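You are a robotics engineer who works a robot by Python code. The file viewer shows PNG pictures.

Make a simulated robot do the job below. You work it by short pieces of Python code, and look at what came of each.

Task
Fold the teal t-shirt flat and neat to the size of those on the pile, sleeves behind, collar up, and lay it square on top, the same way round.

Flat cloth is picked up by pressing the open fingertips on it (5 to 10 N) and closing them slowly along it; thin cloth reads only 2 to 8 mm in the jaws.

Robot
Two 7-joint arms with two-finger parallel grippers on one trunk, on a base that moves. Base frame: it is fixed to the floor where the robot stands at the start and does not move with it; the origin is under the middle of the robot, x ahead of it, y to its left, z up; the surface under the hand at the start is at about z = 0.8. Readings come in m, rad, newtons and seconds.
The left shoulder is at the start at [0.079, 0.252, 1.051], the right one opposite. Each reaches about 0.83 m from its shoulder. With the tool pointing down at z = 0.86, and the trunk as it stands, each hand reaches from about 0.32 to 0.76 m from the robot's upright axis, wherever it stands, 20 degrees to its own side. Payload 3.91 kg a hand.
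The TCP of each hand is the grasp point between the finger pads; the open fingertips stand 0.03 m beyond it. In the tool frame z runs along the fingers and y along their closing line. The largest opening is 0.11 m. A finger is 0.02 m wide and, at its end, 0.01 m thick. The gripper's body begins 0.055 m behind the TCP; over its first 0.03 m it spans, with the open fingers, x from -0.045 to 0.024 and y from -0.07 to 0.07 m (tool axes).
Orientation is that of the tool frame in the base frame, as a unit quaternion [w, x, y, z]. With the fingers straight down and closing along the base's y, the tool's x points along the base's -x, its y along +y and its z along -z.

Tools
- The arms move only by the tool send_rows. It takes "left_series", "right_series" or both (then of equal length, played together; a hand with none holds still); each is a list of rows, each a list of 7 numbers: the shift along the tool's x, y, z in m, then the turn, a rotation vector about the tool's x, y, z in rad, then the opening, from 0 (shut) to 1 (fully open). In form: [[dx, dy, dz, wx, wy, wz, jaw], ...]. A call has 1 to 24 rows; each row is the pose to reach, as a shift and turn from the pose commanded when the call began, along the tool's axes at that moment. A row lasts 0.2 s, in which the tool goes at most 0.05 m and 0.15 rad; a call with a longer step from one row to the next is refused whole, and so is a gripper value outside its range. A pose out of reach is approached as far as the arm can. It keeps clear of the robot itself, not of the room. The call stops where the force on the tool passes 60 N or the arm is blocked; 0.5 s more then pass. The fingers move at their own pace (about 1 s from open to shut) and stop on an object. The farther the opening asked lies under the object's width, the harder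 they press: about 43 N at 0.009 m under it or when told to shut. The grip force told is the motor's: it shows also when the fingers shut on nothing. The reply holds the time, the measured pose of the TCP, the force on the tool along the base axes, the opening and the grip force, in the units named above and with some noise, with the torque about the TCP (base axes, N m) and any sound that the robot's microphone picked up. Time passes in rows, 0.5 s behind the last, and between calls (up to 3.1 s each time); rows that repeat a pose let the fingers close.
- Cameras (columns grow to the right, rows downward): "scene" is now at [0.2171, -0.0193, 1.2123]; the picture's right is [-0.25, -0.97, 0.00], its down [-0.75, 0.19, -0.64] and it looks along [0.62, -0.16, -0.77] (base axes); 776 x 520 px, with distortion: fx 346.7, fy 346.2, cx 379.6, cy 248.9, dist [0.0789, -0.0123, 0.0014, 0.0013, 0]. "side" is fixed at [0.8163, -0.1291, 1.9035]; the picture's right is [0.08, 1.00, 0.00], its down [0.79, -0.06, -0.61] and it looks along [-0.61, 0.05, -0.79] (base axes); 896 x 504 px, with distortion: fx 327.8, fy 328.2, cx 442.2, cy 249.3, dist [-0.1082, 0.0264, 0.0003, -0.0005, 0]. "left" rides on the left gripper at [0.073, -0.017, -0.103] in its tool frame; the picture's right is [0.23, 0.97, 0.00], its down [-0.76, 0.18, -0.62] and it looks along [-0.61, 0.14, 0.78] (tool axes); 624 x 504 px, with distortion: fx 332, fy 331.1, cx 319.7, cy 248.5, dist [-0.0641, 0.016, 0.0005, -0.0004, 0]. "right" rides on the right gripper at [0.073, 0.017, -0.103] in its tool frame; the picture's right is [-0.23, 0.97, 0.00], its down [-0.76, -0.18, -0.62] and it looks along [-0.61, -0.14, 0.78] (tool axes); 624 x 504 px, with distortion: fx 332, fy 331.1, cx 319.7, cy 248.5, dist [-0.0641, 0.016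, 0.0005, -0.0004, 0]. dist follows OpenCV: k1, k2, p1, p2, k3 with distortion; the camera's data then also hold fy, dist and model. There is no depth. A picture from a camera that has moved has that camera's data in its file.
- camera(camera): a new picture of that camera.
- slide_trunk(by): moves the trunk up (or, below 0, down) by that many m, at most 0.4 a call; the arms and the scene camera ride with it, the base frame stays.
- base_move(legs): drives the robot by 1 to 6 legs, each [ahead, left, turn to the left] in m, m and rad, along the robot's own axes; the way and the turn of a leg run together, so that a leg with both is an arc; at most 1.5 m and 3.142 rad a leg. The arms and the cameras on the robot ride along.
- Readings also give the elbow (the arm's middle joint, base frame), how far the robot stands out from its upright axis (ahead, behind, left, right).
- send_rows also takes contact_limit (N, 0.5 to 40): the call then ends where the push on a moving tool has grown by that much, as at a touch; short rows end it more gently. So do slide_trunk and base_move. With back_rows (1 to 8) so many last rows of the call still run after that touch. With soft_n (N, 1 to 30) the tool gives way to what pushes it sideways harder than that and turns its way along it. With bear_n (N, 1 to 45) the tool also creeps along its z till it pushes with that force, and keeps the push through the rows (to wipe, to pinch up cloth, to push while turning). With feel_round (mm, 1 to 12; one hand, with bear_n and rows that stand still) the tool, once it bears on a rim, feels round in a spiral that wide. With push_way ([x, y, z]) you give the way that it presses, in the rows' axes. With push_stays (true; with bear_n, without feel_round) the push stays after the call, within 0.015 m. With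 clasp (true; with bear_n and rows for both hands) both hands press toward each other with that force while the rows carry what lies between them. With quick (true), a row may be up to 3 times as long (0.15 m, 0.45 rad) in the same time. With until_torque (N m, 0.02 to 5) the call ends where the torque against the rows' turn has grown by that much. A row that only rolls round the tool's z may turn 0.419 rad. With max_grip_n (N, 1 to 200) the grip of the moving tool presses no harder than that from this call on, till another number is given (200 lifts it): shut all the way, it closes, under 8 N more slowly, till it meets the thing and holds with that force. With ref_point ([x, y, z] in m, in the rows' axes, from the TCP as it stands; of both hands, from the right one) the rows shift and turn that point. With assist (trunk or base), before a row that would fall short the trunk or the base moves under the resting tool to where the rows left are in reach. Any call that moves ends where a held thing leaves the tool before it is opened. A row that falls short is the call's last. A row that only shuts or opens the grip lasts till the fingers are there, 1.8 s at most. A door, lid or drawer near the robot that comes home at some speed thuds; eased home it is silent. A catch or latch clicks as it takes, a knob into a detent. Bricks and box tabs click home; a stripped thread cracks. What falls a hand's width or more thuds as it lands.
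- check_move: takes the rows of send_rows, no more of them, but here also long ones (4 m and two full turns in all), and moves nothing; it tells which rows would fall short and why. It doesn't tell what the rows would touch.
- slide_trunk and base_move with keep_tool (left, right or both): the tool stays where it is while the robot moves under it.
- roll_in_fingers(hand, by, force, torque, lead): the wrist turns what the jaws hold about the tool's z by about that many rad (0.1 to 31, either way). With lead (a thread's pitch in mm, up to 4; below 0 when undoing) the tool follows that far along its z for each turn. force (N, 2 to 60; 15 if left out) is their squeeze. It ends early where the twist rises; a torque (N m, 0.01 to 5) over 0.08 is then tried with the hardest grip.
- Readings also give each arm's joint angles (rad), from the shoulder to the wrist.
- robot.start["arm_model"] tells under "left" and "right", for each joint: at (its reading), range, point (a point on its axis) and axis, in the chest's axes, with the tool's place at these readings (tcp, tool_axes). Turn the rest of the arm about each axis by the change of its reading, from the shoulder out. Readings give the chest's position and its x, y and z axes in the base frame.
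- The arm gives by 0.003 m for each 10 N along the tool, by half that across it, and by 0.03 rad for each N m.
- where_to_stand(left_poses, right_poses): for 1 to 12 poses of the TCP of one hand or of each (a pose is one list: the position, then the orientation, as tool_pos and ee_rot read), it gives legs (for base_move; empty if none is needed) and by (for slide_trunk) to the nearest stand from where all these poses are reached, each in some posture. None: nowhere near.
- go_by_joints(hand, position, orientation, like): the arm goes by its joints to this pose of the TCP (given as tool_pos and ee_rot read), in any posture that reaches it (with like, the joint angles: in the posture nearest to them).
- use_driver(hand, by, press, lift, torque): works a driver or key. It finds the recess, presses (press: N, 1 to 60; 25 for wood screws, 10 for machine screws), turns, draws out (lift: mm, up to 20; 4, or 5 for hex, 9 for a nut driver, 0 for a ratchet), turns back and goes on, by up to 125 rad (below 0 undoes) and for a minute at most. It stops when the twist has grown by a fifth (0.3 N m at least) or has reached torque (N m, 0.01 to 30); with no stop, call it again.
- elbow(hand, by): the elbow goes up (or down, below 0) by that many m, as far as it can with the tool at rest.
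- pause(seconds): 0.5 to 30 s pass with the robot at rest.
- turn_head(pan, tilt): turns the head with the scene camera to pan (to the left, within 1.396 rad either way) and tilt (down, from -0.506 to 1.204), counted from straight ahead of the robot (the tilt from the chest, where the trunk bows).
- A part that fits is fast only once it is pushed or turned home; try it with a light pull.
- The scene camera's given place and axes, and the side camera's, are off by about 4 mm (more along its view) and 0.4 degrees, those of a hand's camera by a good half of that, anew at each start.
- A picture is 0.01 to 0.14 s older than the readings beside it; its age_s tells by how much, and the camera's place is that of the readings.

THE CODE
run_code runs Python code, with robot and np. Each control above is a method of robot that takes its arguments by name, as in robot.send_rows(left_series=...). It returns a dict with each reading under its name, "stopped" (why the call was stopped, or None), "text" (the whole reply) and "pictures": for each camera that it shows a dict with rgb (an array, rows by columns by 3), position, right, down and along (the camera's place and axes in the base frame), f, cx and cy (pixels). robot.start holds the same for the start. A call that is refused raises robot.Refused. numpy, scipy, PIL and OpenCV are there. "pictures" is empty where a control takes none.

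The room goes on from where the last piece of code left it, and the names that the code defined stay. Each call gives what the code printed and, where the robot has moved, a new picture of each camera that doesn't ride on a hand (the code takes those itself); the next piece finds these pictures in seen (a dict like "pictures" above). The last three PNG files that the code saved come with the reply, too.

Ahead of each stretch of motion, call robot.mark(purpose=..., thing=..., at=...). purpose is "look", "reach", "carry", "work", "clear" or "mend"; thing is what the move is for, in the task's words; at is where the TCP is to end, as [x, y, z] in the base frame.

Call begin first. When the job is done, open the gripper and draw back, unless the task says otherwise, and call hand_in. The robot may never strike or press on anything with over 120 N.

Request:
begin()

```text
The code runs in /workdir/runs/start0.
time_s: 0.0
left_tool_pos: [0.5133, 0.1506, 1.0805]
left_ee_rot: [-0.001, -0.004, 1.0, -0.001]
left_ft_force: [0.0, 0.0, 0.0]
left_wrist_torque: [0.0, 0.0, 0.0]
left_opening: 0.1099
left_finger_force: 0.0
left_joint angles: [2.681, 0.536, -1.669, 1.559, 2.035, -1.752, 1.051]
left_elbow: [0.339, 0.396, 1.202]
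right_tool_pos: [0.3667, -0.226, 1.1248]
right_ee_rot: [-0.004, -0.002, 1.0, -0.002]
right_ft_force: [0.0, 0.0, 0.0]
right_wrist_torque: [0.0, 0.0, 0.0]
right_opening: 0.1099
right_finger_force: 0.1
right_joint angles: [2.815, 0.883, -1.485, 2.016, -0.89, 1.904, -1.876]
right_elbow: [0.261, -0.49, 1.1982]
trunk travel left (down, up): [-0.313, 0.202]
robot x, y, heading: [0.0019, -0.004, -0.001]
stands out: [0.56, 0.31, 0.46, 0.55]
chest position: [0.0619, 0.0002, 1.0615]
chest axes: [[0.8393, 0.0, -0.5437], [0.0, 1.0, 0.0], [0.5437, 0.0, 0.8393]]
head pan, tilt: [-0.253, 0.878]
at 0 s; pictures: scene, side
```

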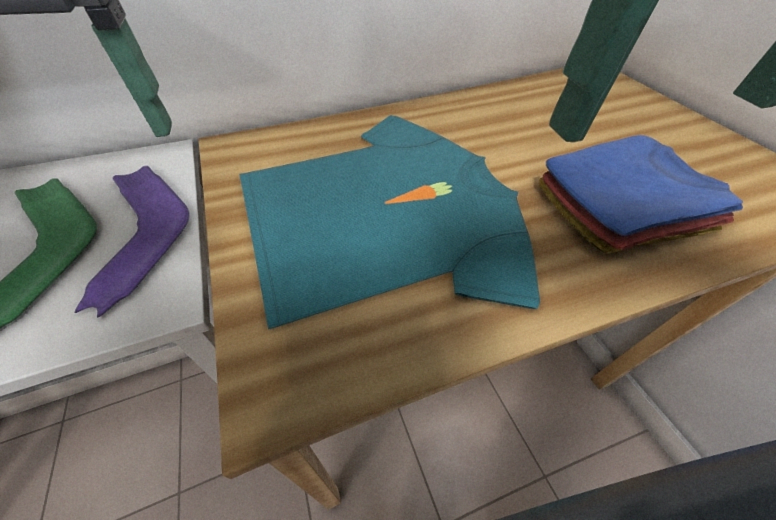

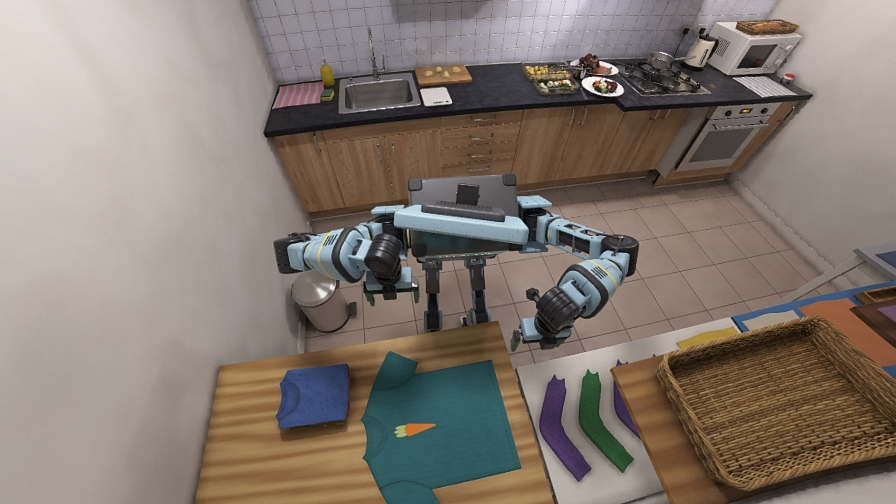

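```python
import json, cv2
from PIL import Image
s=robot.start
for k,v in s.items():
    if k not in('pictures',): print(k, v if k!='text' else '')
for k,p in s['pictures'].items():
    print(k,{a:b for a,b in p.items() if a!='rgb'})
P0=s['pictures']
def up(p,box,sc,name):
    im=Image.fromarray(p['rgb']).crop(box); im=im.resize((int(im.width*sc),int(im.height*sc)),Image.BICUBIC); im.save(name)
up(P0['scene'],(180,60,776,360),2.5,'a.png')
up(P0['side'],(190,310,570,504),4,'b.png')
```

```text
stopped None
text 
time_s 0.0
left_tool_pos [0.5133, 0.1506, 1.0805]
left_ee_rot [-0.001, -0.004, 1.0, -0.001]
left_ft_force [0.0, 0.0, 0.0]
left_wrist_torque [0.0, 0.0, 0.0]
left_opening 0.1099
left_finger_force 0.0
left_joint angles [2.681, 0.536, -1.669, 1.559, 2.035, -1.752, 1.051]
left_elbow [0.339, 0.396, 1.202]
right_tool_pos [0.3667, -0.226, 1.1248]
right_ee_rot [-0.004, -0.002, 1.0, -0.002]
right_ft_force [0.0, 0.0, 0.0]
right_wrist_torque [0.0, 0.0, 0.0]
right_opening 0.1099
right_finger_force 0.1
right_joint angles [2.815, 0.883, -1.485, 2.016, -0.89, 1.904, -1.876]
right_elbow [0.261, -0.49, 1.1982]
trunk travel left (down, up) [-0.313, 0.202]
robot x, y, heading [0.0019, -0.004, -0.001]
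stands out [0.56, 0.31, 0.46, 0.55]
chest position [0.0619, 0.0002, 1.0615]
chest axes [[0.8393, 0.0, -0.5437], [0.0, 1.0, 0.0], [0.5437, 0.0, 0.8393]]
head pan, tilt [-0.253, 0.878]
arm_model {'left': {'at': [2.68152, 0.53634, -1.66906, 1.55928, 2.03453, -1.75144, 1.05121], 'range': [[-1.15192, 2.96706], [-0.40143, 2.56563], [-2.56563, 2.56563], [0.03491, 2.51327], [-2.86234, 2.86234], [-2.00713, 2.00713], [-3.00197, 3.00197]], 'point': [[0.02, 0.182, 0.0], [0.02, 0.252, 0.0], [0.0581, 0.303, 0.0769], [0.1564, 0.3964, 0.2687], [0.199, 0.3285, 0.333], [0.2655, 0.1511, 0.421], [0.2953, 0.1509, 0.3747]], 'axis': [[0.0, -1.0, 0.0], [-0.896, 0.0, 0.444], [-0.3817, -0.511, -0.7702], [0.8695, 0.0843, -0.4868], [-0.318, 0.8495, -0.421], [-0.727, -0.5035, -0.4669], [-0.5415, 0.0024, 0.8407]], 'slides': [False, False, False, False, False, False, False], 'tcp': [0.3684, 0.1506, 0.2613], 'tool_axes': [[-0.8407, -0.0081, -0.5415], [-0.0055, 1.0, -0.0064], [0.5415, -0.0024, -0.8407]]}, 'right': {'at': [2.81539, 0.88383, -1.4858, 2.01638, -0.89029, 1.90363, -1.87571], 'range': [[-1.15192, 2.96706], [-0.40143, 2.56563], [-2.56563, 2.56563], [0.03491, 2.51327], [-2.86234, 2.86234], [-2.00713, 2.00713], [-3.00197, 3.00197]], 'point': [[0.02, -0.182, 0.0], [0.02, -0.252, 0.0], [0.0403, -0.3292, 0.06], [0.0926, -0.4904, 0.2226], [0.1064, -0.4143, 0.2904], [0.1195, -0.2256, 0.379], [0.149, -0.2257, 0.3326]], 'axis': [[0.0, -1.0, 0.0], [0.9473, 0.0, -0.3204], [0.2032, -0.7732, 0.6008], [-0.9649, -0.0538, 0.2571], [0.0626, 0.9034, 0.4241], [-0.8054, 0.2967, -0.5132], [0.5367, -0.0027, -0.8438]], 'slides': [False, False, False, False, False, False, False], 'tcp': [0.2215, -0.2261, 0.2187], 'tool_axes': [[-0.8438, -0.0036, -0.5367], [-0.0016, 1.0, -0.0042], [0.5367, -0.0027, -0.8438]]}}
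scene {'position': array([ 0.2171, -0.0193,  1.2123]), 'right': array([-0.2499, -0.9683,  0.    ]), 'down': array([-0.7452,  0.1923, -0.6385]), 'along': array([ 0.6183, -0.1596, -0.7696]), 'f': 346.7, 'cx': 379.6, 'cy': 248.9, 'fy': 346.2, 'dist': array([ 0.0789, -0.0123,  0.0014,  0.0013,  0.    ]), 'model': 'radial', 'age_s': 0.11}
right {'position': array([ 0.2942, -0.2088,  1.2281]), 'right': array([ 0.2234,  0.9747, -0.0045]), 'down': array([ 0.7663, -0.1728,  0.6188]), 'along': array([ 0.6024, -0.1417, -0.7855]), 'f': 332.0, 'cx': 319.7, 'cy': 248.5, 'fy': 331.1, 'dist': array([-0.0641,  0.016 ,  0.0005, -0.0004,  0.    ]), 'model': 'radial', 'age_s': 0.116}
left {'position': array([0.4407, 0.1337, 1.1832]), 'right': array([-0.2353,  0.9719, -0.0026]), 'down': array([0.7608, 0.1858, 0.6219]), 'along': array([ 0.6049,  0.1444, -0.7832]), 'f': 332.0, 'cx': 319.7, 'cy': 248.5, 'fy': 331.1, 'dist': array([-0.0641,  0.016 ,  0.0005, -0.0004,  0.    ]), 'model': 'radial', 'age_s': 0.094}
side {'position': array([ 0.8163, -0.1291,  1.9035]), 'right': array([0.0805, 0.9968, 0.    ]), 'down': array([ 0.7869, -0.0636, -0.6138]), 'along': array([-0.6118,  0.0494, -0.7895]), 'f': 327.8, 'cx': 442.2, 'cy': 249.3, 'fy': 328.2, 'dist': array([-0.1082,  0.0264,  0.0003, -0.0005,  0.    ]), 'model': 'radial', 'age_s': 0.113}
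at 0 s; pictures: a.png, b.png
```

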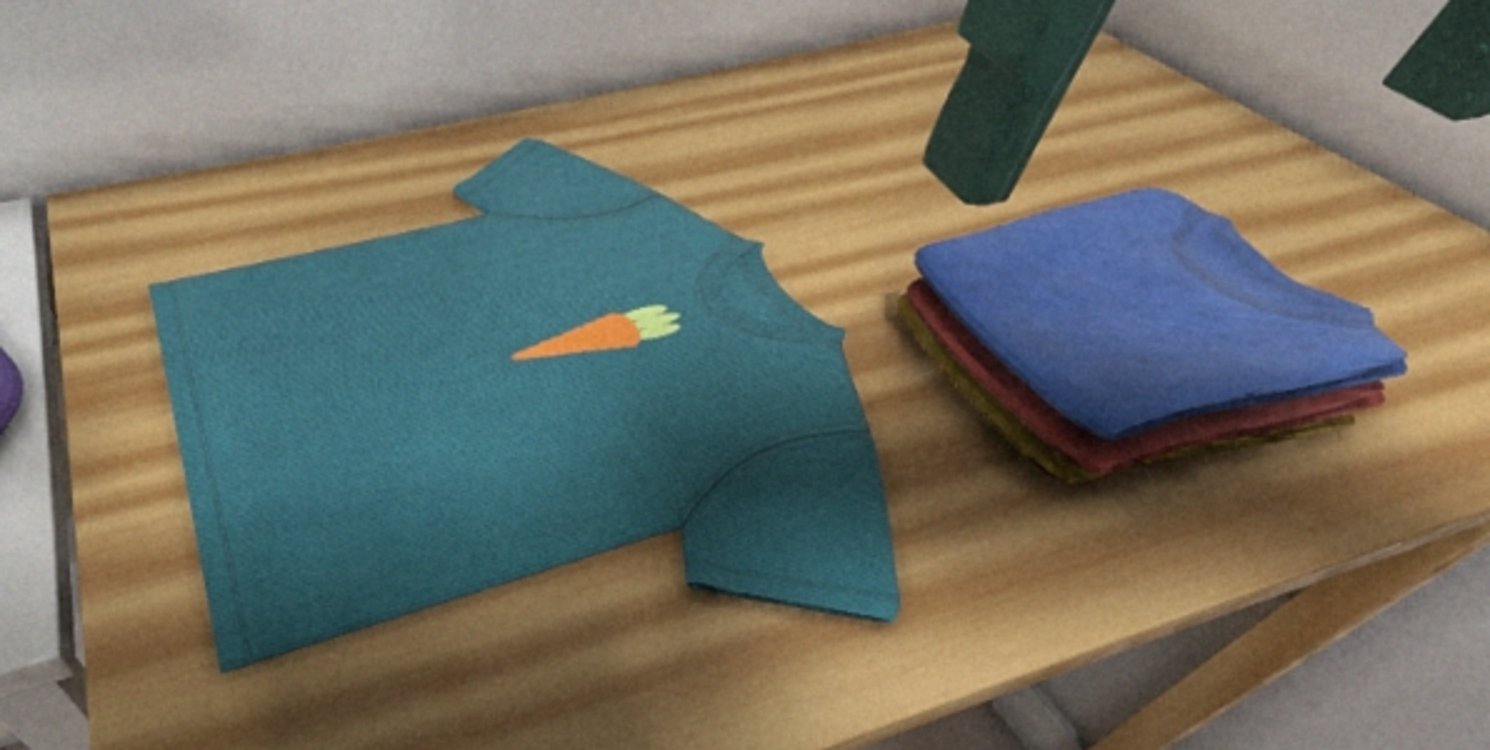

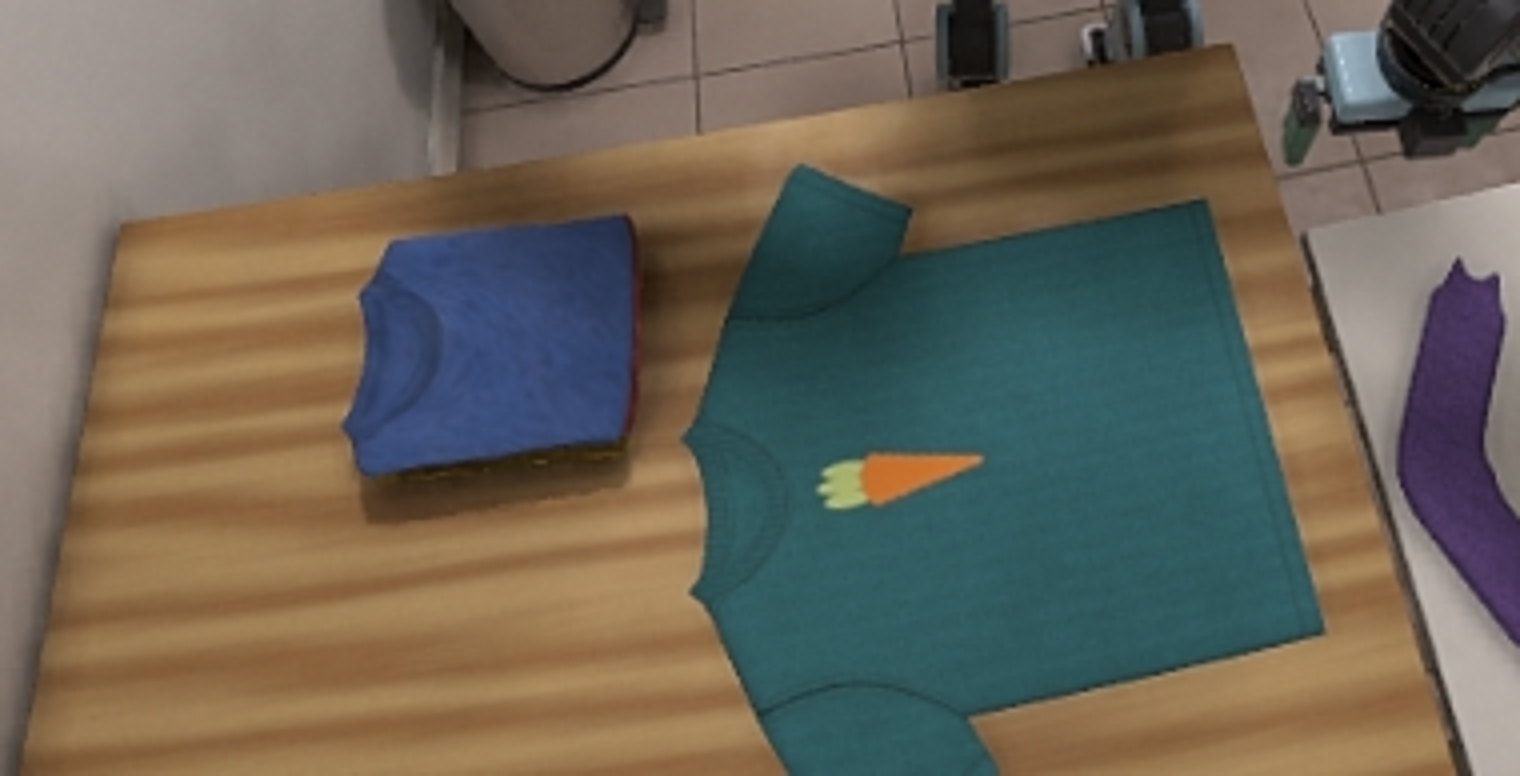

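```python
def Kd(p):
    return np.array([[p['f'],0,p['cx']],[0,p.get('fy',p['f']),p['cy']],[0,0,1.]]), np.array(p.get('dist',np.zeros(5)),float)
def Rm(p):
    R=np.array([p['right'],p['down'],p['along']],float); u,_,vt=np.linalg.svd(R); return u@vt
def ray(p,uv):
    K,d=Kd(p); n=cv2.undistortPointsIter(np.array([[uv]],float),K,d,None,None,(3,100,1e-9))[0,0]
    v=Rm(p).T@np.array([n[0],n[1],1]); return np.array(p['position'],float), v/np.linalg.norm(v)
def onz(p,uv,z):
    o,v=ray(p,uv); return o+v*(z-o[2])/v[2]
def proj(p,X):
    K,d=Kd(p); X=np.asarray(X,float).reshape(-1,3); Xc=(X-np.array(p['position']))@Rm(p).T
    x=Xc[:,0]/Xc[:,2]; y=Xc[:,1]/Xc[:,2]; r2=x*x+y*y
    k=1+d[0]*r2+d[1]*r2*r2+d[4]*r2**3
    xd=x*k+2*d[2]*x*y+d[3]*(r2+2*x*x); yd=y*k+d[2]*(r2+2*y*y)+2*d[3]*x*y
    uv=np.stack([K[0,0]*xd+K[0,2],K[1,1]*yd+K[1,2]],1); uv[(Xc[:,2]<0.01)|(r2>4)]=-99
    return uv
def tri(*obs):
    A=np.zeros((3,3));b=np.zeros(3);rs=[]
    for p,uv in obs:
        o,v=ray(p,uv); M=np.eye(3)-np.outer(v,v); A+=M;b+=M@o;rs.append((o,M))
    X=np.linalg.solve(A,b); return X,[round(float(np.linalg.norm(M@(X-o))),4) for o,M in rs]
def top(p,z,xr=(0.25,0.95),yr=(-0.75,0.2),res=0.0008,grid=True,gain=1.0):
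    xs=np.arange(xr[1],xr[0],-res); ys=np.arange(yr[1],yr[0],-res)
    Y,X=np.meshgrid(ys,xs); uv=proj(p,np.stack([X.ravel(),Y.ravel(),np.full(X.size,z)],1)).astype(np.float32)
    im=cv2.remap(p['rgb'],uv[:,0].reshape(X.shape),uv[:,1].reshape(X.shape),cv2.INTER_CUBIC)
    im=np.clip(im*gain,0,255).astype(np.uint8)
    if grid:
        ov=im.copy()
        for x in np.arange(np.ceil(xr[0]/.05)*.05,xr[1],.05):
            r=int(round((xr[1]-x)/res)); cv2.line(ov,(0,r),(im.shape[1],r),(255,255,255),1); cv2.putText(im,'%.2f'%x,(2,r-2),0,.45,(255,255,0),1);cv2.putText(ov,'%.2f'%x,(2,r-2),0,.45,(255,255,0),1)
        for y in np.arange(np.ceil(yr[0]/.05)*.05,yr[1],.05):
            c=int(round((yr[1]-y)/res)); cv2.line(ov,(c,0),(c,im.shape[0]),(255,255,255),1); cv2.putText(im,'%.2f'%y,(c+2,12),0,.45,(255,255,0),1);cv2.putText(ov,'%.2f'%y,(c+2,12),0,.45,(255,255,0),1)
        im=cv2.addWeighted(im,.75,ov,.25,0)
    return im
def sv(im,n): Image.fromarray(im).save(n)
sc=lambda u,v:(180+(u+.5)/2.5-.5,60+(v+.5)/2.5-.5)
sd=lambda u,v:(190+(u+.5)/4-.5,310+(v+.5)/4-.5)
pts={'hem_near':((220,672),(1208,198)),'hem_far':((149,285),(1325,632)),'pit_near':((682,527),(900,257)),'pit_far':((484,215),(970,717)),
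'slv_near_low':((688,585),(912,208)),'slv_near_top':((897,622),(800,163)),'col_near':((845,329),(682,438)),'col_far':((763,242),(690,594)),
'carrot':((511,358),(985,460)),'pile_near_bot':((1108,438),(628,215)),'pile_far_bot':((915,255),(622,438)),'pile_near_top':((1405,360),(390,241)),'pile_far_top':((1160,188),(362,474)),
'pcol_near':((1370,310),(360,293)),'pcol_far':((1228,219),(343,428))}
for k,(a,b) in pts.items():
    X,e=tri((P0['scene'],sc(*a)),(P0['side'],sd(*b))); print(k,X.round(4),e)
print('table corner',tri((P0['scene'],(224,473)),(P0['side'],sd(1233,44))))
sv(top(P0['scene'],0.8),'a.png'); sv(top(P0['side'],0.8),'b.png')
sv(np.hstack([P0['left']['rgb'],P0['right']['rgb']]),'c.png')
```

```text
hem_near [0.4514 0.0677 0.8073] [0.0014, 0.0014]
hem_far [0.7809 0.1012 0.8062] [0.0012, 0.0012]
pit_near [ 0.4786 -0.1945  0.8055] [0.001, 0.001]
pit_far [ 0.8101 -0.1579  0.8046] [0.0012, 0.0012]
slv_near_low [ 0.4392 -0.182   0.8086] [0.0002, 0.0002]
slv_near_top [ 0.3923 -0.2773  0.8087] [0.0007, 0.0007]
col_near [ 0.6092 -0.3675  0.8067] [0.0002, 0.0002]
col_far [ 0.7182 -0.3574  0.8053] [0.0008, 0.0008]
carrot [ 0.6408 -0.1354  0.8061] [0.0012, 0.0012]
pile_near_bot [ 0.4456 -0.4104  0.8575] [0.0011, 0.0011]
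pile_far_bot [ 0.6157 -0.4023  0.8565] [0.001, 0.001]
pile_near_top [ 0.4575 -0.6038  0.8557] [0.0008, 0.0008]
pile_far_top [ 0.6336 -0.593   0.8601] [0.0002, 0.0002]
pcol_near [ 0.4978 -0.6218  0.8552] [0.0, 0.0]
pcol_far [ 0.5985 -0.6175  0.8533] [0.0008, 0.0008]
table corner (array([0.30961929, 0.11503099, 0.80258142]), [0.0016, 0.0016])
at 0 s; pictures: a.png, b.png, c.png
```

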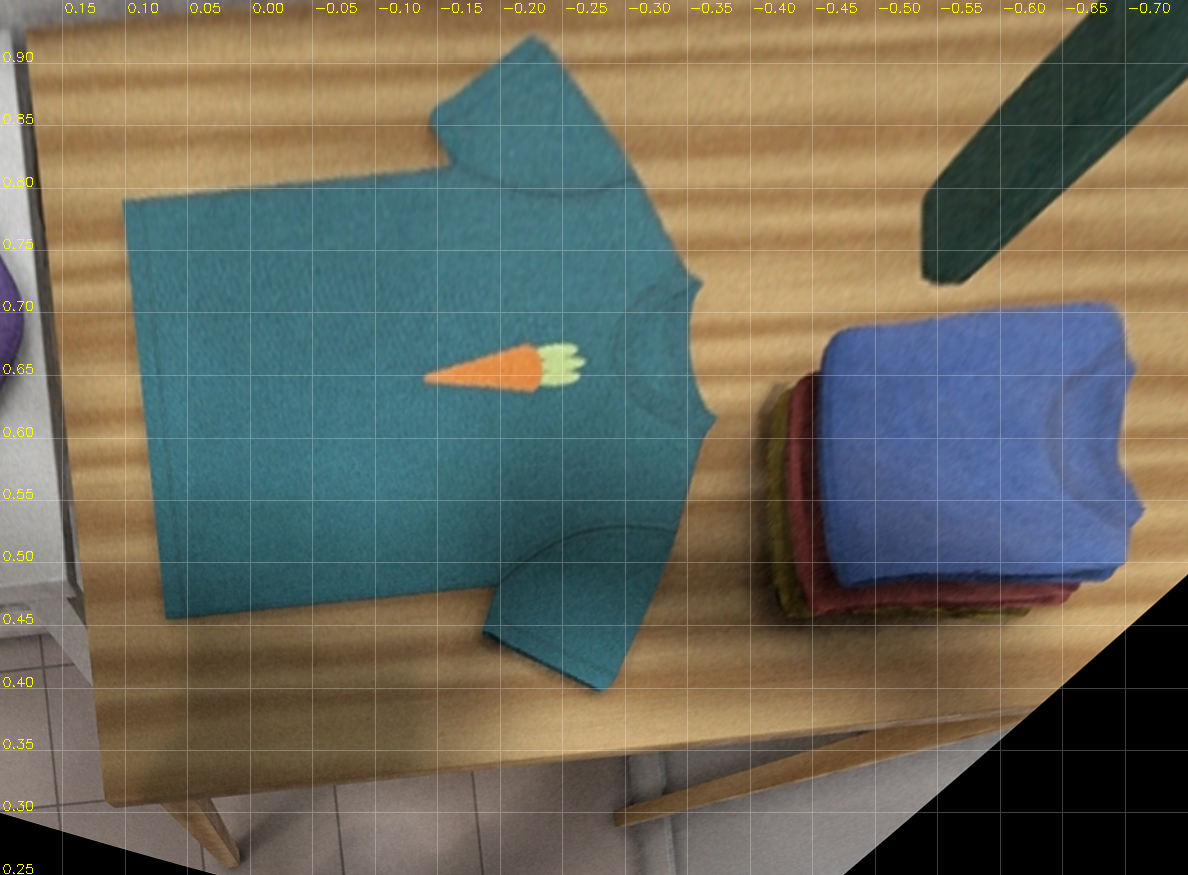

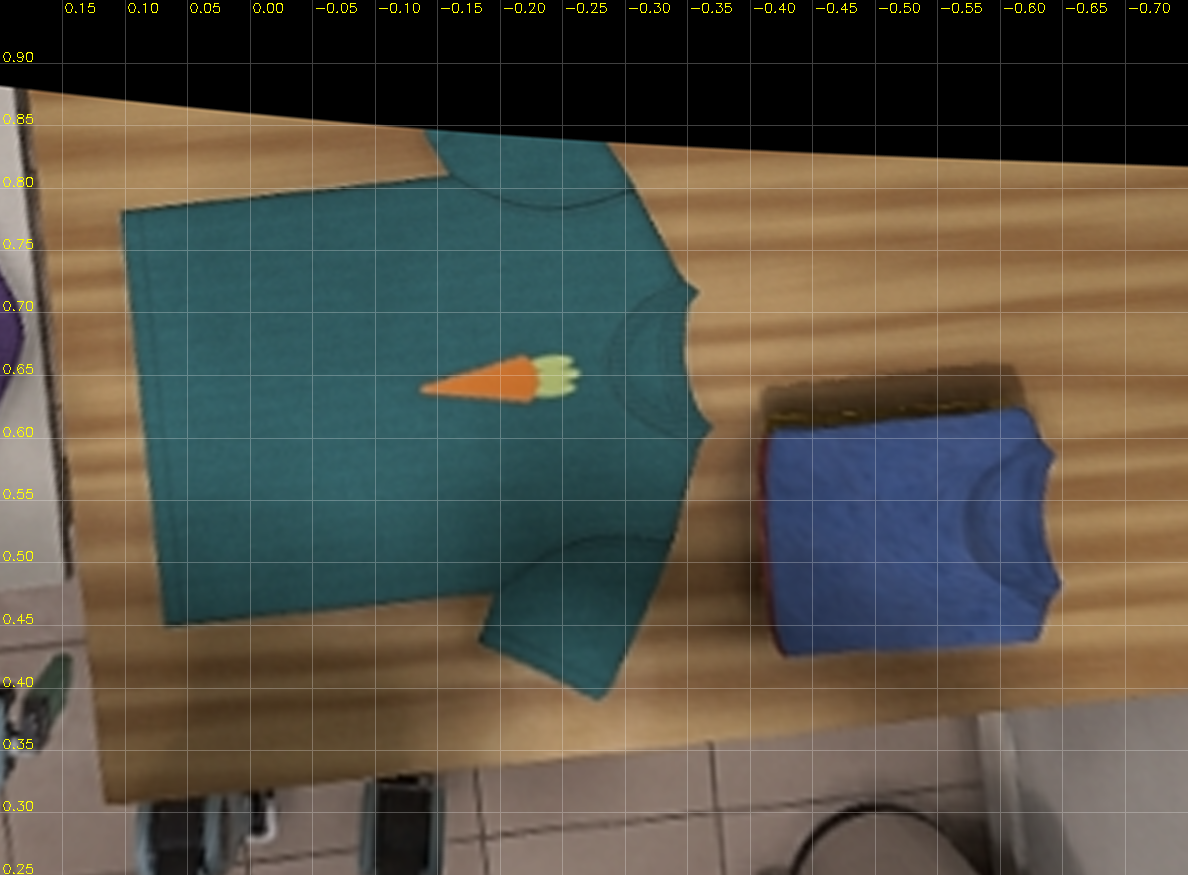

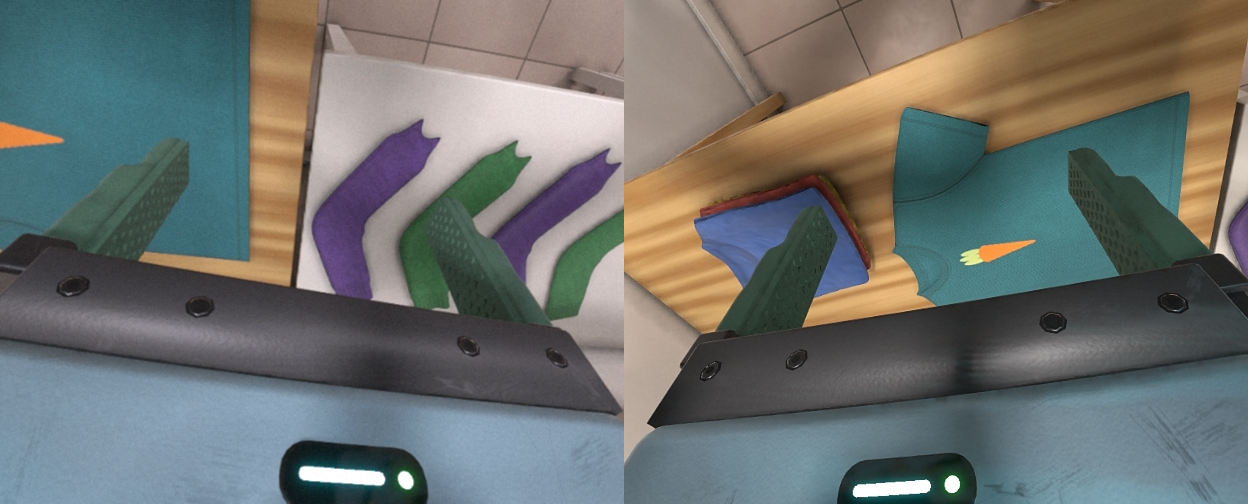

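```python
import time,os
print(os.cpu_count())
from scipy.spatial.transform import Rotation as Ro
print('table right near corner',onz(P0['side'],sd(122,226),0.802), 'far right',onz(P0['scene'],(622,71),0.802),'far left',onz(P0['scene'],(199,139),0.802))
print('skirting',onz(P0['side'],(303,335),0.0),onz(P0['side'],(312,220),0.0),'bin',onz(P0['side'],(335,332),0.0),onz(P0['side'],(352,310),0.02),onz(P0['side'],(315,288),0.4))
print('legs',onz(P0['scene'],(333,505),0),onz(P0['scene'],(598,387),0))
print('wheels',onz(P0['side'],(433,330),0.08),onz(P0['side'],(480,323),0.08))
up(P0['right'],(60,70,600,330),2.8,'a.png')
up(P0['side'],(250,150,660,400),3.6,'b.png')
sv(np.hstack([top(P0['scene'],0.857,(0.4,0.7),(-0.68,-0.36),0.0005),top(P0['side'],0.857,(0.4,0.7),(-0.68,-0.36),0.0005)]),'c.png')
```

```text
2
table right near corner [ 0.41492924 -0.87518776  0.802     ] far right [ 0.95271358 -0.82783419  0.802     ] far left [0.91847119 0.17714978 0.802     ]
skirting [-5.36932696e-02 -9.31308139e-01 -2.22044605e-16] [-1.04104689 -1.03111099  0.        ] bin [-0.06169658 -0.72953457  0.        ] [-0.19807614 -0.62874163  0.02      ] [-0.14043547 -0.74173538  0.4       ]
legs [0.33695592 0.08272487 0.        ] [ 0.43431464 -0.82250707  0.        ]
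wheels [ 0.00400154 -0.11835584  0.08      ] [-0.0176766   0.16713314  0.08      ]
at 0 s; pictures: a.png, b.png, c.png
```

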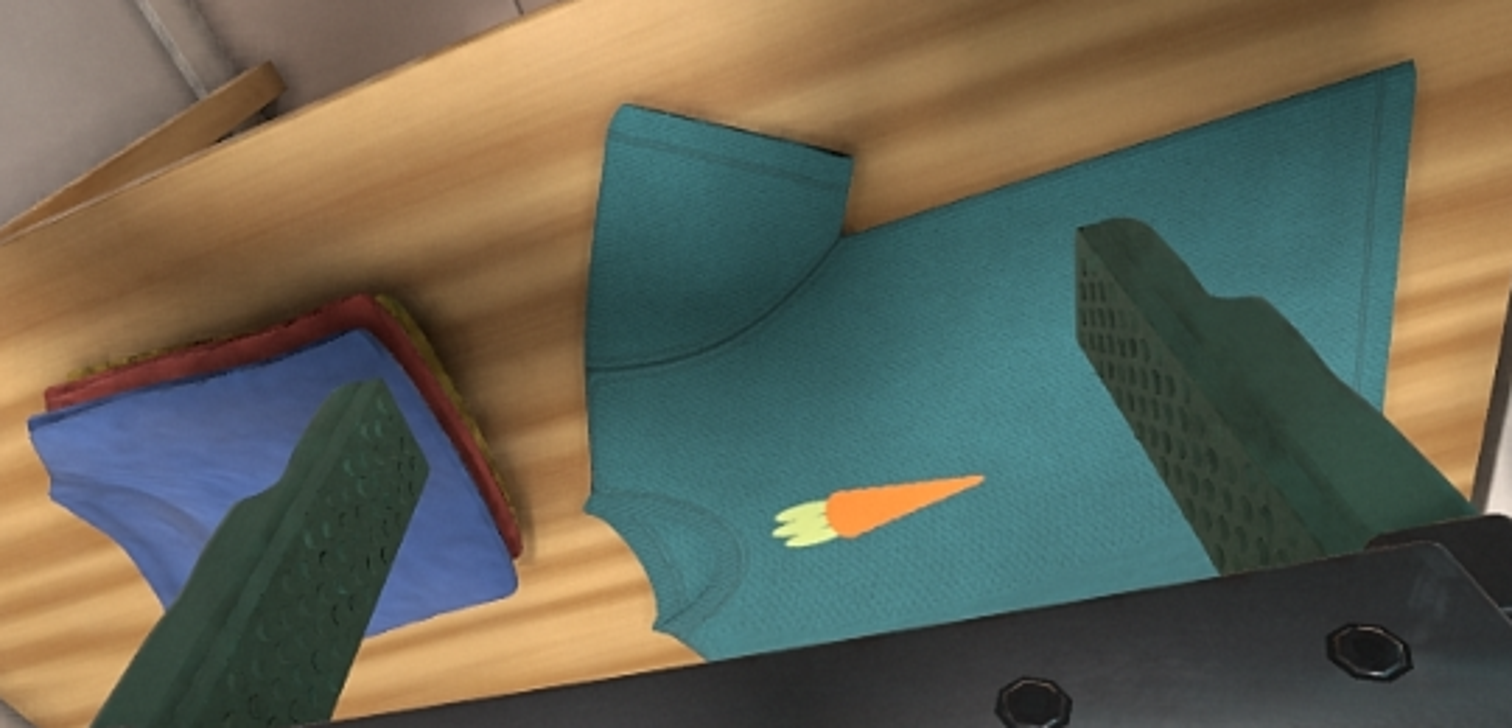

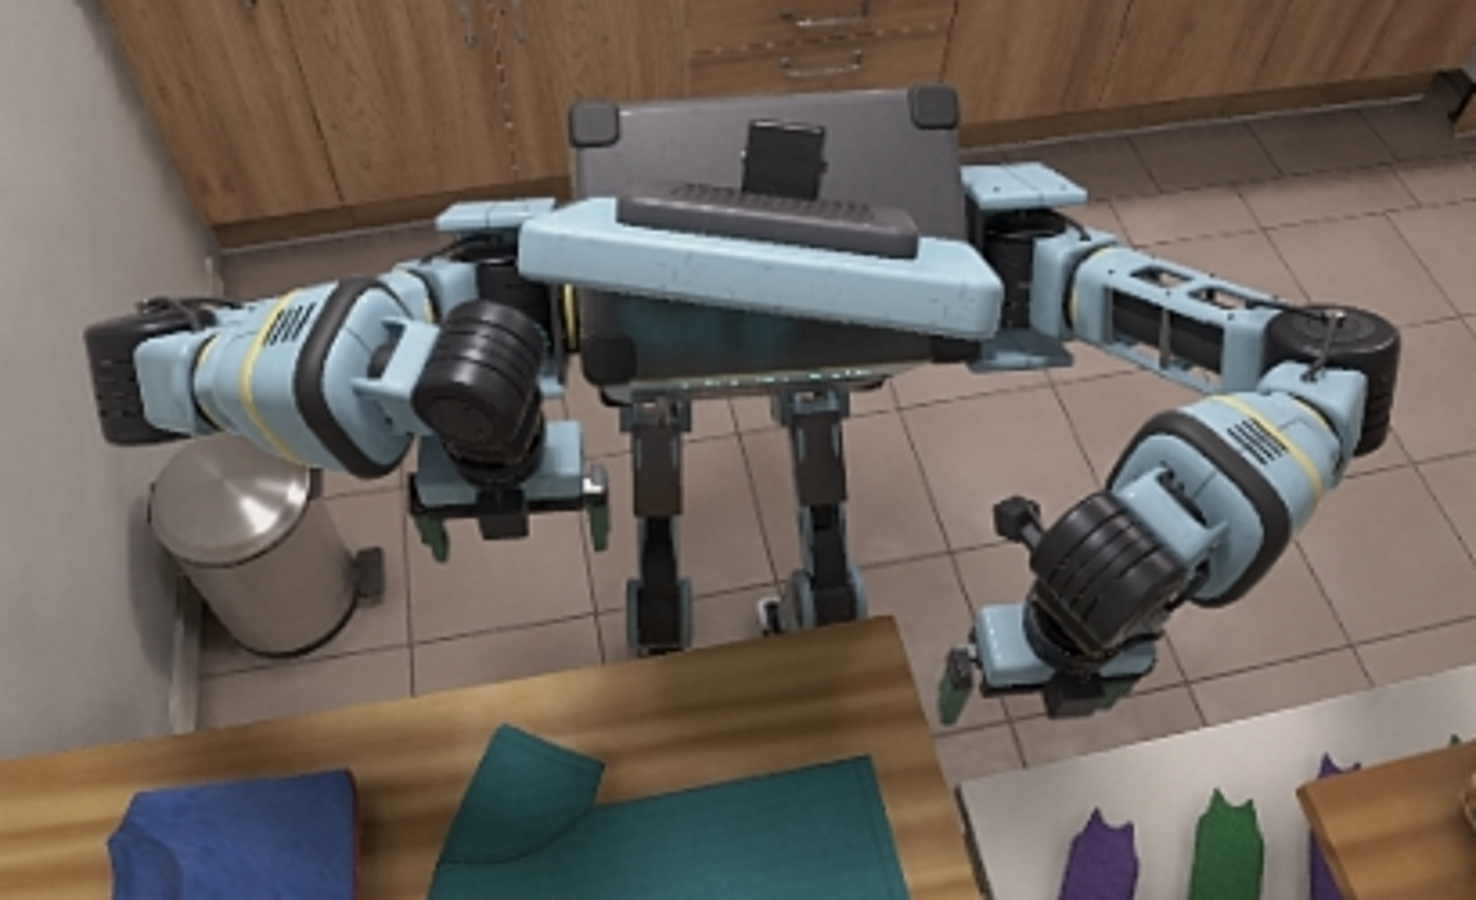

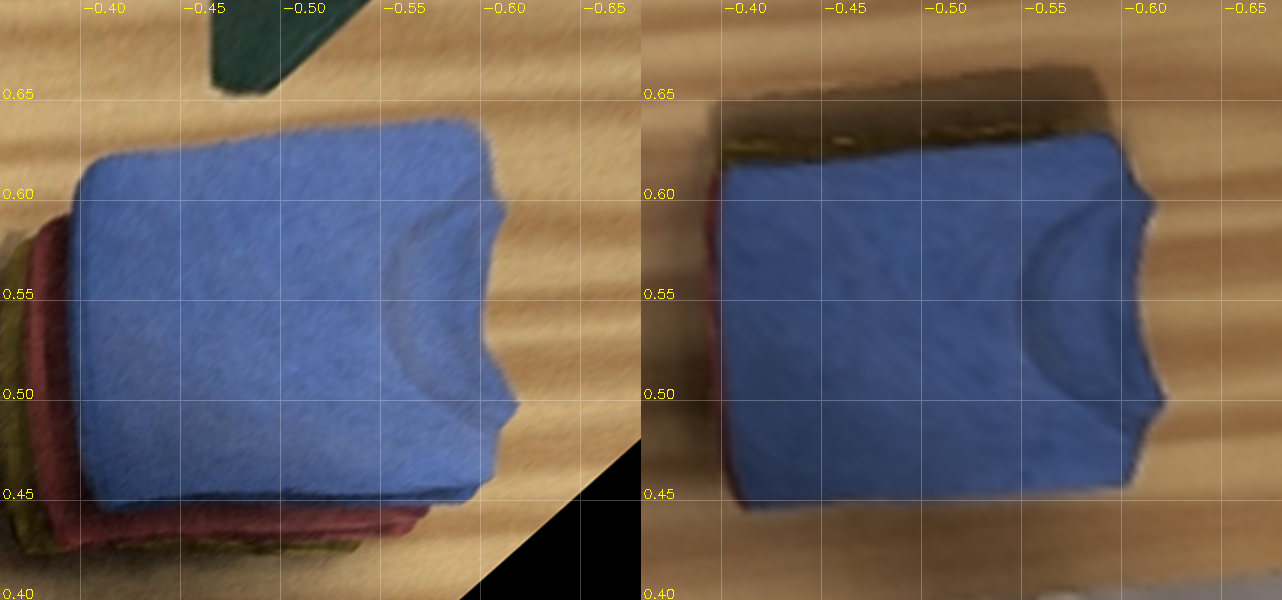

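```python
from scipy.spatial.transform import Slerp, RotationSpline
from scipy.interpolate import CubicSpline, PchipInterpolator
last=dict(robot.start)
def q2R(q): return Ro.from_quat([q[1],q[2],q[3],q[0]])
def R2q(R): q=R.as_quat(); return [q[3],q[0],q[1],q[2]]
def pose(h): return np.array(last[h+'_tool_pos'],float), q2R(last[h+'_ee_rot'])
RD=Ro.from_matrix(np.diag([-1.,1,-1]))
def Rz(d): return Ro.from_euler('z',d,degrees=True)
ANG=6.0
O=np.array([0.6162,0.0845,0]); ev=Rz(ANG).apply([1,0,0]); eu=Rz(ANG).apply([0,-1,0]); ez=np.array([0,0,1.])
def S(u,v,z): return O+u*eu+v*ev+z*ez
def toS(X): X=np.asarray(X)-O; return np.array([X@eu,X@ev,X[2]])
def Rv(tilt,yaw=0): # jaws close along ev; tilt>0: fingers point away from the robot
    return Rz(yaw)*Ro.from_rotvec(eu*np.radians(tilt))*Rz(ANG-90)*RD
print(Rv(30).as_matrix().round(2))
def rel(h,Ps,Rs,jaws,base=None):
    p0,R0=base if base is not None else pose(h)
    jaws=np.broadcast_to(jaws,(len(Ps),))
    return [[*map(float,R0.inv().apply(p-p0)),*map(float,(R0.inv()*R).as_rotvec()),float(j)] for p,R,j in zip(Ps,Rs,jaws)]
def show(r):
    print('stopped:',r.get('stopped'))
    for h in('left','right'):
        print(h,r[h+'_tool_pos'],r[h+'_ee_rot'],'F',r[h+'_ft_force'],'open',r[h+'_opening'],'grip',r[h+'_finger_force'],'q',r[h+'_joint angles'],'elb',r[h+'_elbow'])
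def upd(r):
    last.update({k:v for k,v in r.items() if k!='pictures'}); return r
ZT=0.802
UL,UR,VF=0.022,0.398,-0.090
def pair(v,z,tilt,du=0): return [(S(UL+du,v,z),Rv(tilt)),(S(UR+du,v,z),Rv(tilt))]
W=[pair(VF,0.87,0),pair(VF,0.832,0),pair(-0.10,1.0,15),pair(-0.17,1.18,35),pair(0.04,1.0,15),pair(-0.15,0.84,42)]
L=rel('left',[w[0][0] for w in W],[w[0][1] for w in W],0.4); Rr=rel('right',[w[1][0] for w in W],[w[1][1] for w in W],0.4)
r=robot.check_move(left_series=L,right_series=Rr); print(r['text'])
r=robot.where_to_stand(left_poses=[[*w[0][0],*R2q(w[0][1])] for w in W],right_poses=[[*w[1][0],*R2q(w[1][1])] for w in W]); print(r['text'])
for k,(a,b) in pts.items():
    X,e=tri((P0['scene'],sc(*a)),(P0['side'],sd(*b))); print(k,toS(X).round(4))
print(toS(onz(P0['scene'],sc(528,139),0.806)),toS(onz(P0['scene'],sc(454,190),0.806)))
```

```text
[[-0.1   0.86  0.5 ]
 [ 0.99  0.09  0.05]
 [-0.    0.5  -0.87]]
left hand would fall short: row 4, 5 (row 4: the arm would meet the robot's body; short by 0.085 m and 0.157 rad; another posture of the arm reaches the last pose; with assist the robot looks for a place from which the rows are in reach)
legs: [[0.075, -0.15, 0.0]]
by: 0.1
hem_near [-5.000e-04 -1.657e-01  8.073e-01]
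hem_far [6.000e-04 1.655e-01 8.062e-01]
pit_near [ 0.263  -0.166   0.8055]
pit_far [0.2613 0.1675 0.8046]
slv_near_low [ 0.2466 -0.2039  0.8086]
slv_near_top [ 0.3364 -0.2605  0.8087]
col_near [ 0.4488 -0.0542  0.8067]
col_far [0.4501 0.0553 0.8053]
carrot [0.2212 0.0015 0.8061]
pile_near_bot [ 0.4743 -0.2214  0.8575]
pile_far_bot [ 0.4841 -0.0514  0.8565]
pile_near_top [ 0.668  -0.2298  0.8557]
pile_far_top [ 0.6756 -0.0535  0.8601]
pcol_near [ 0.69   -0.1916  0.8552]
pcol_far [ 0.6964 -0.091   0.8533]
[0.3368961  0.25900188 0.806     ] [0.25049426 0.20699797 0.806     ]
at 0 s; pictures: scene, side
```

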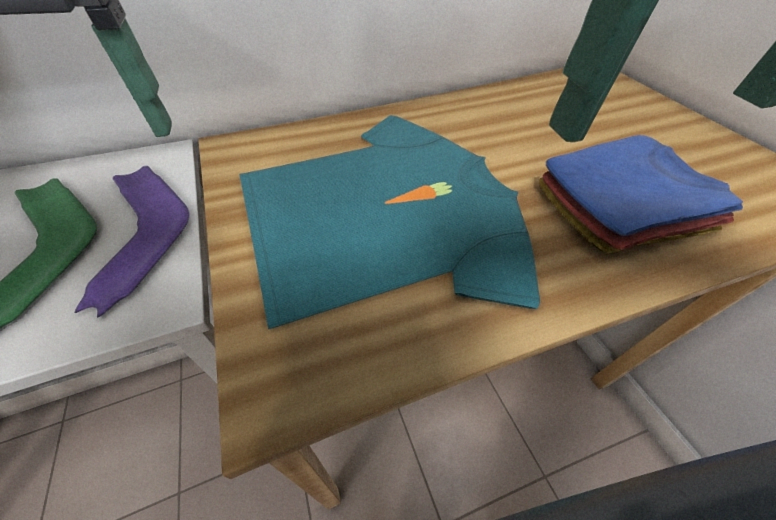

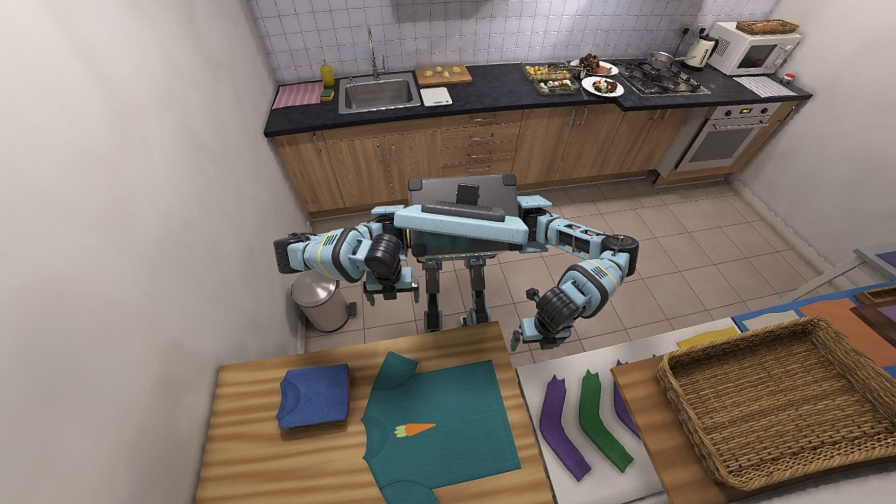

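```python
def wts(W):
    r=robot.where_to_stand(left_poses=[[*map(float,w[0][0]),*map(float,R2q(w[0][1]))] for w in W],right_poses=[[*map(float,w[1][0]),*map(float,R2q(w[1][1]))] for w in W]); print(r['text'].replace('\n',' '))
def Ru(tilt,lean=0,flip=False): # jaws close along eu; tilt>0: fingers point toward +eu; lean>0: fingers point to +ev
    return Ro.from_rotvec(-ev*np.radians(tilt))*Ro.from_rotvec(eu*np.radians(lean))*Rz(ANG+(180 if flip else 0))*RD
print(Ru(30).as_matrix().round(2))
W1=[pair(VF,0.832,0),pair(-0.10,1.0,10),pair(-0.15,1.19,20),pair(0.08,0.98,10),pair(-0.17,0.84,42)]
wts(W1)
for fl in (False,True):
  for ln in (0,10):
    def pf(u,z,t,vc=-0.14): return [(S(u,vc+0.07,z),Ru(t,-ln,fl)),(S(u,vc-0.07,z),Ru(t,ln))]
    W2=[pf(0.222,0.835,0,-0.1),pf(0.24,1.08,0,-0.1),pf(0.70,1.13,15),pf(0.47,0.89,42)]
    print(fl,ln); wts(W2); wts(W1+W2)
```

```text
[[-0.99 -0.09  0.05]
 [-0.1   0.86 -0.5 ]
 [-0.   -0.5  -0.87]]
legs: [[0.075, -0.15, 0.0]] by: 0.1
False 0
legs: None by: None
legs: None by: None
False 10
legs: None by: None
legs: None by: None
True 0
legs: None by: None
legs: None by: None
True 10
legs: None by: None
legs: None by: None
at 0 s; pictures: scene, side
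```

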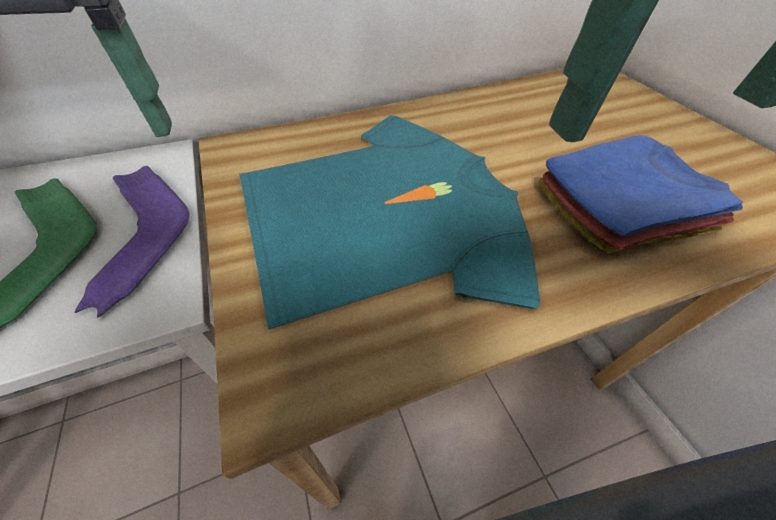

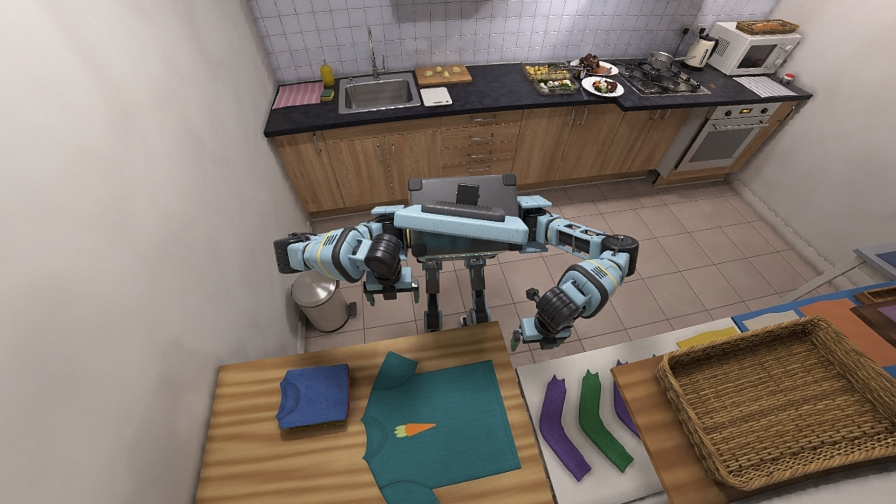

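```python
robot.mark(purpose="reach",thing="teal t-shirt",at=[float(x) for x in S(UR,VF,0.87)])
r=upd(robot.base_move(legs=[[0.04,-0.18,0.105]])); print(r['stopped'],r['robot x, y, heading'])
r=upd(robot.slide_trunk(by=0.1)); print(r['text'])
```

```text
None [0.0476, -0.1751, 0.109]
time_s: 4.1
left_tool_pos: [0.5445, 0.0257, 1.179]
left_ee_rot: [-0.004, -0.056, 0.998, 0.001]
left_ft_force: [0.1, 0.2, 0.1]
left_wrist_torque: [-0.03, 0.01, 0.0]
left_opening: 0.1099
left_finger_force: 0.0
left_joint angles: [2.257, 0.476, -1.258, 1.477, 1.77, -2.011, 1.086]
left_elbow: [0.3661, 0.2369, 1.2339]
right_tool_pos: [0.4381, -0.3645, 1.2235]
right_ee_rot: [-0.003, -0.054, 0.999, -0.002]
right_ft_force: [0.0, 0.0, 0.2]
right_wrist_torque: [-0.01, 0.0, 0.01]
right_opening: 0.1099
right_finger_force: 0.1
right_joint angles: [2.487, 0.843, -1.279, 1.967, -0.976, 2.009, -1.838]
right_elbow: [0.3699, -0.6279, 1.2689]
trunk travel left (down, up): [-0.413, 0.102]
robot x, y, heading: [0.0477, -0.1755, 0.109]
stands out: [0.56, 0.28, 0.45, 0.55]
chest position: [0.0917, -0.1734, 1.1596]
chest axes: [[0.8982, 0.0941, -0.4293], [-0.1041, 0.9946, 0.0001], [0.427, 0.0447, 0.9031]]
head pan, tilt: [-0.253, 0.878]
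at 4 s; pictures: scene, side
```

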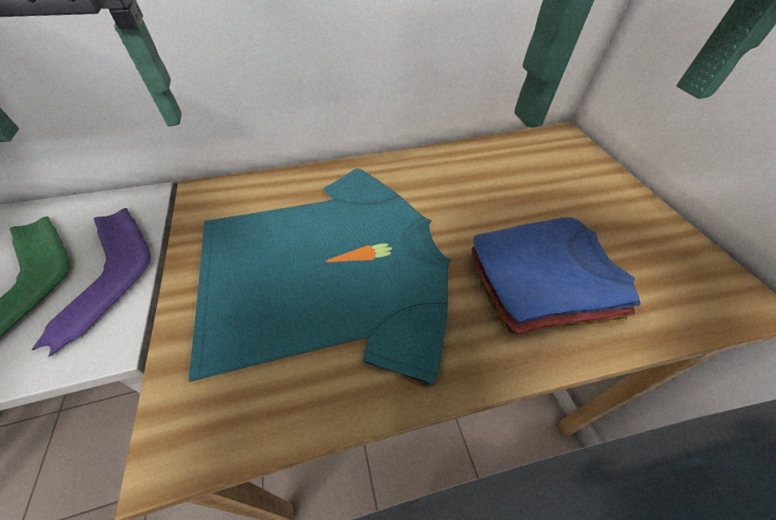

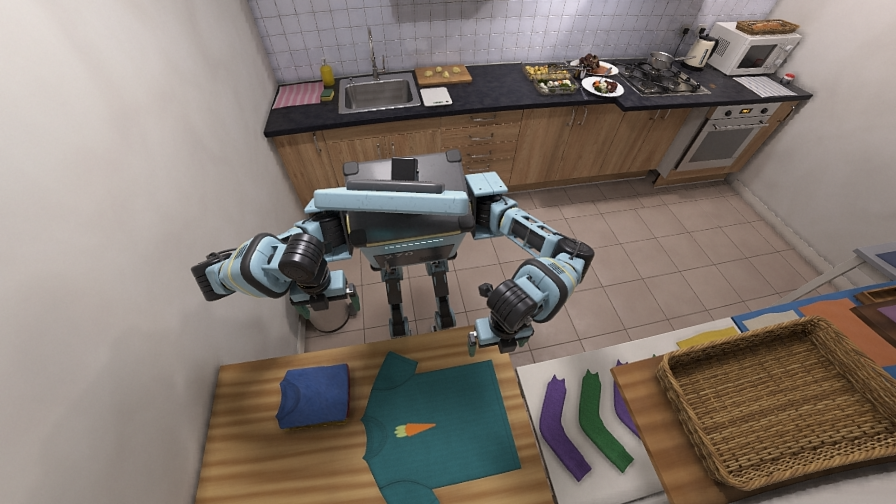

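```python
def chk(W,jaw=0.4):
    L=rel('left',[w[0][0] for w in W],[w[0][1] for w in W],jaw); Rr=rel('right',[w[1][0] for w in W],[w[1][1] for w in W],jaw)
    print(robot.check_move(left_series=L,right_series=Rr)['text'])
chk([pair(VF,0.87,0),pair(VF,0.832,0),pair(-0.10,1.0,10),pair(-0.13,1.19,25),pair(0.04,1.0,10),pair(0.10,0.92,10),pair(-0.15,0.84,42)])
chk([pair(VF,0.87,0),pair(VF,0.832,0),pair(-0.10,1.0,10),pair(-0.15,1.19,15),pair(0.04,1.0,10),pair(0.08,0.92,0),pair(-0.17,0.84,42)])
chk([pair(VF,0.87,0),pair(VF,0.832,0),pair(-0.10,1.0,10),pair(-0.15,1.19,15),pair(0.04,1.0,10),pair(0.10,0.84,-15)])
P1=dict(seen)
print({k:v for k,v in P1['scene'].items() if k!='rgb'})
sv(top(P1['scene'],0.806),'a.png')
```

```text
every row is in reach
every row is in reach
left hand would fall short: row 6 (row 6: the arm is stretched; short by 0.054 m and 0.157 rad; the last pose is in reach with the trunk moved by -0.3 m; with assist the robot looks for a place from which the rows are in reach)
right hand would fall short: row 6 (row 6: the arm is stretched; short by 0.051 m and 0.14 rad; the last pose is in reach with the trunk moved by -0.25 m; with assist the robot looks for a place from which the rows are in reach)
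{'position': array([ 0.2335, -0.1778,  1.32  ]), 'right': array([-0.1477, -0.989 ,  0.    ]), 'down': array([-0.7615,  0.1137, -0.6381]), 'along': array([ 0.6311, -0.0943, -0.7699]), 'f': 346.7, 'cx': 379.6, 'cy': 248.9, 'fy': 346.2, 'dist': array([ 0.0789, -0.0123,  0.0014,  0.0013,  0.    ]), 'model': 'radial', 'age_s': 0.101}
at 4 s; pictures: scene, side, a.png
```

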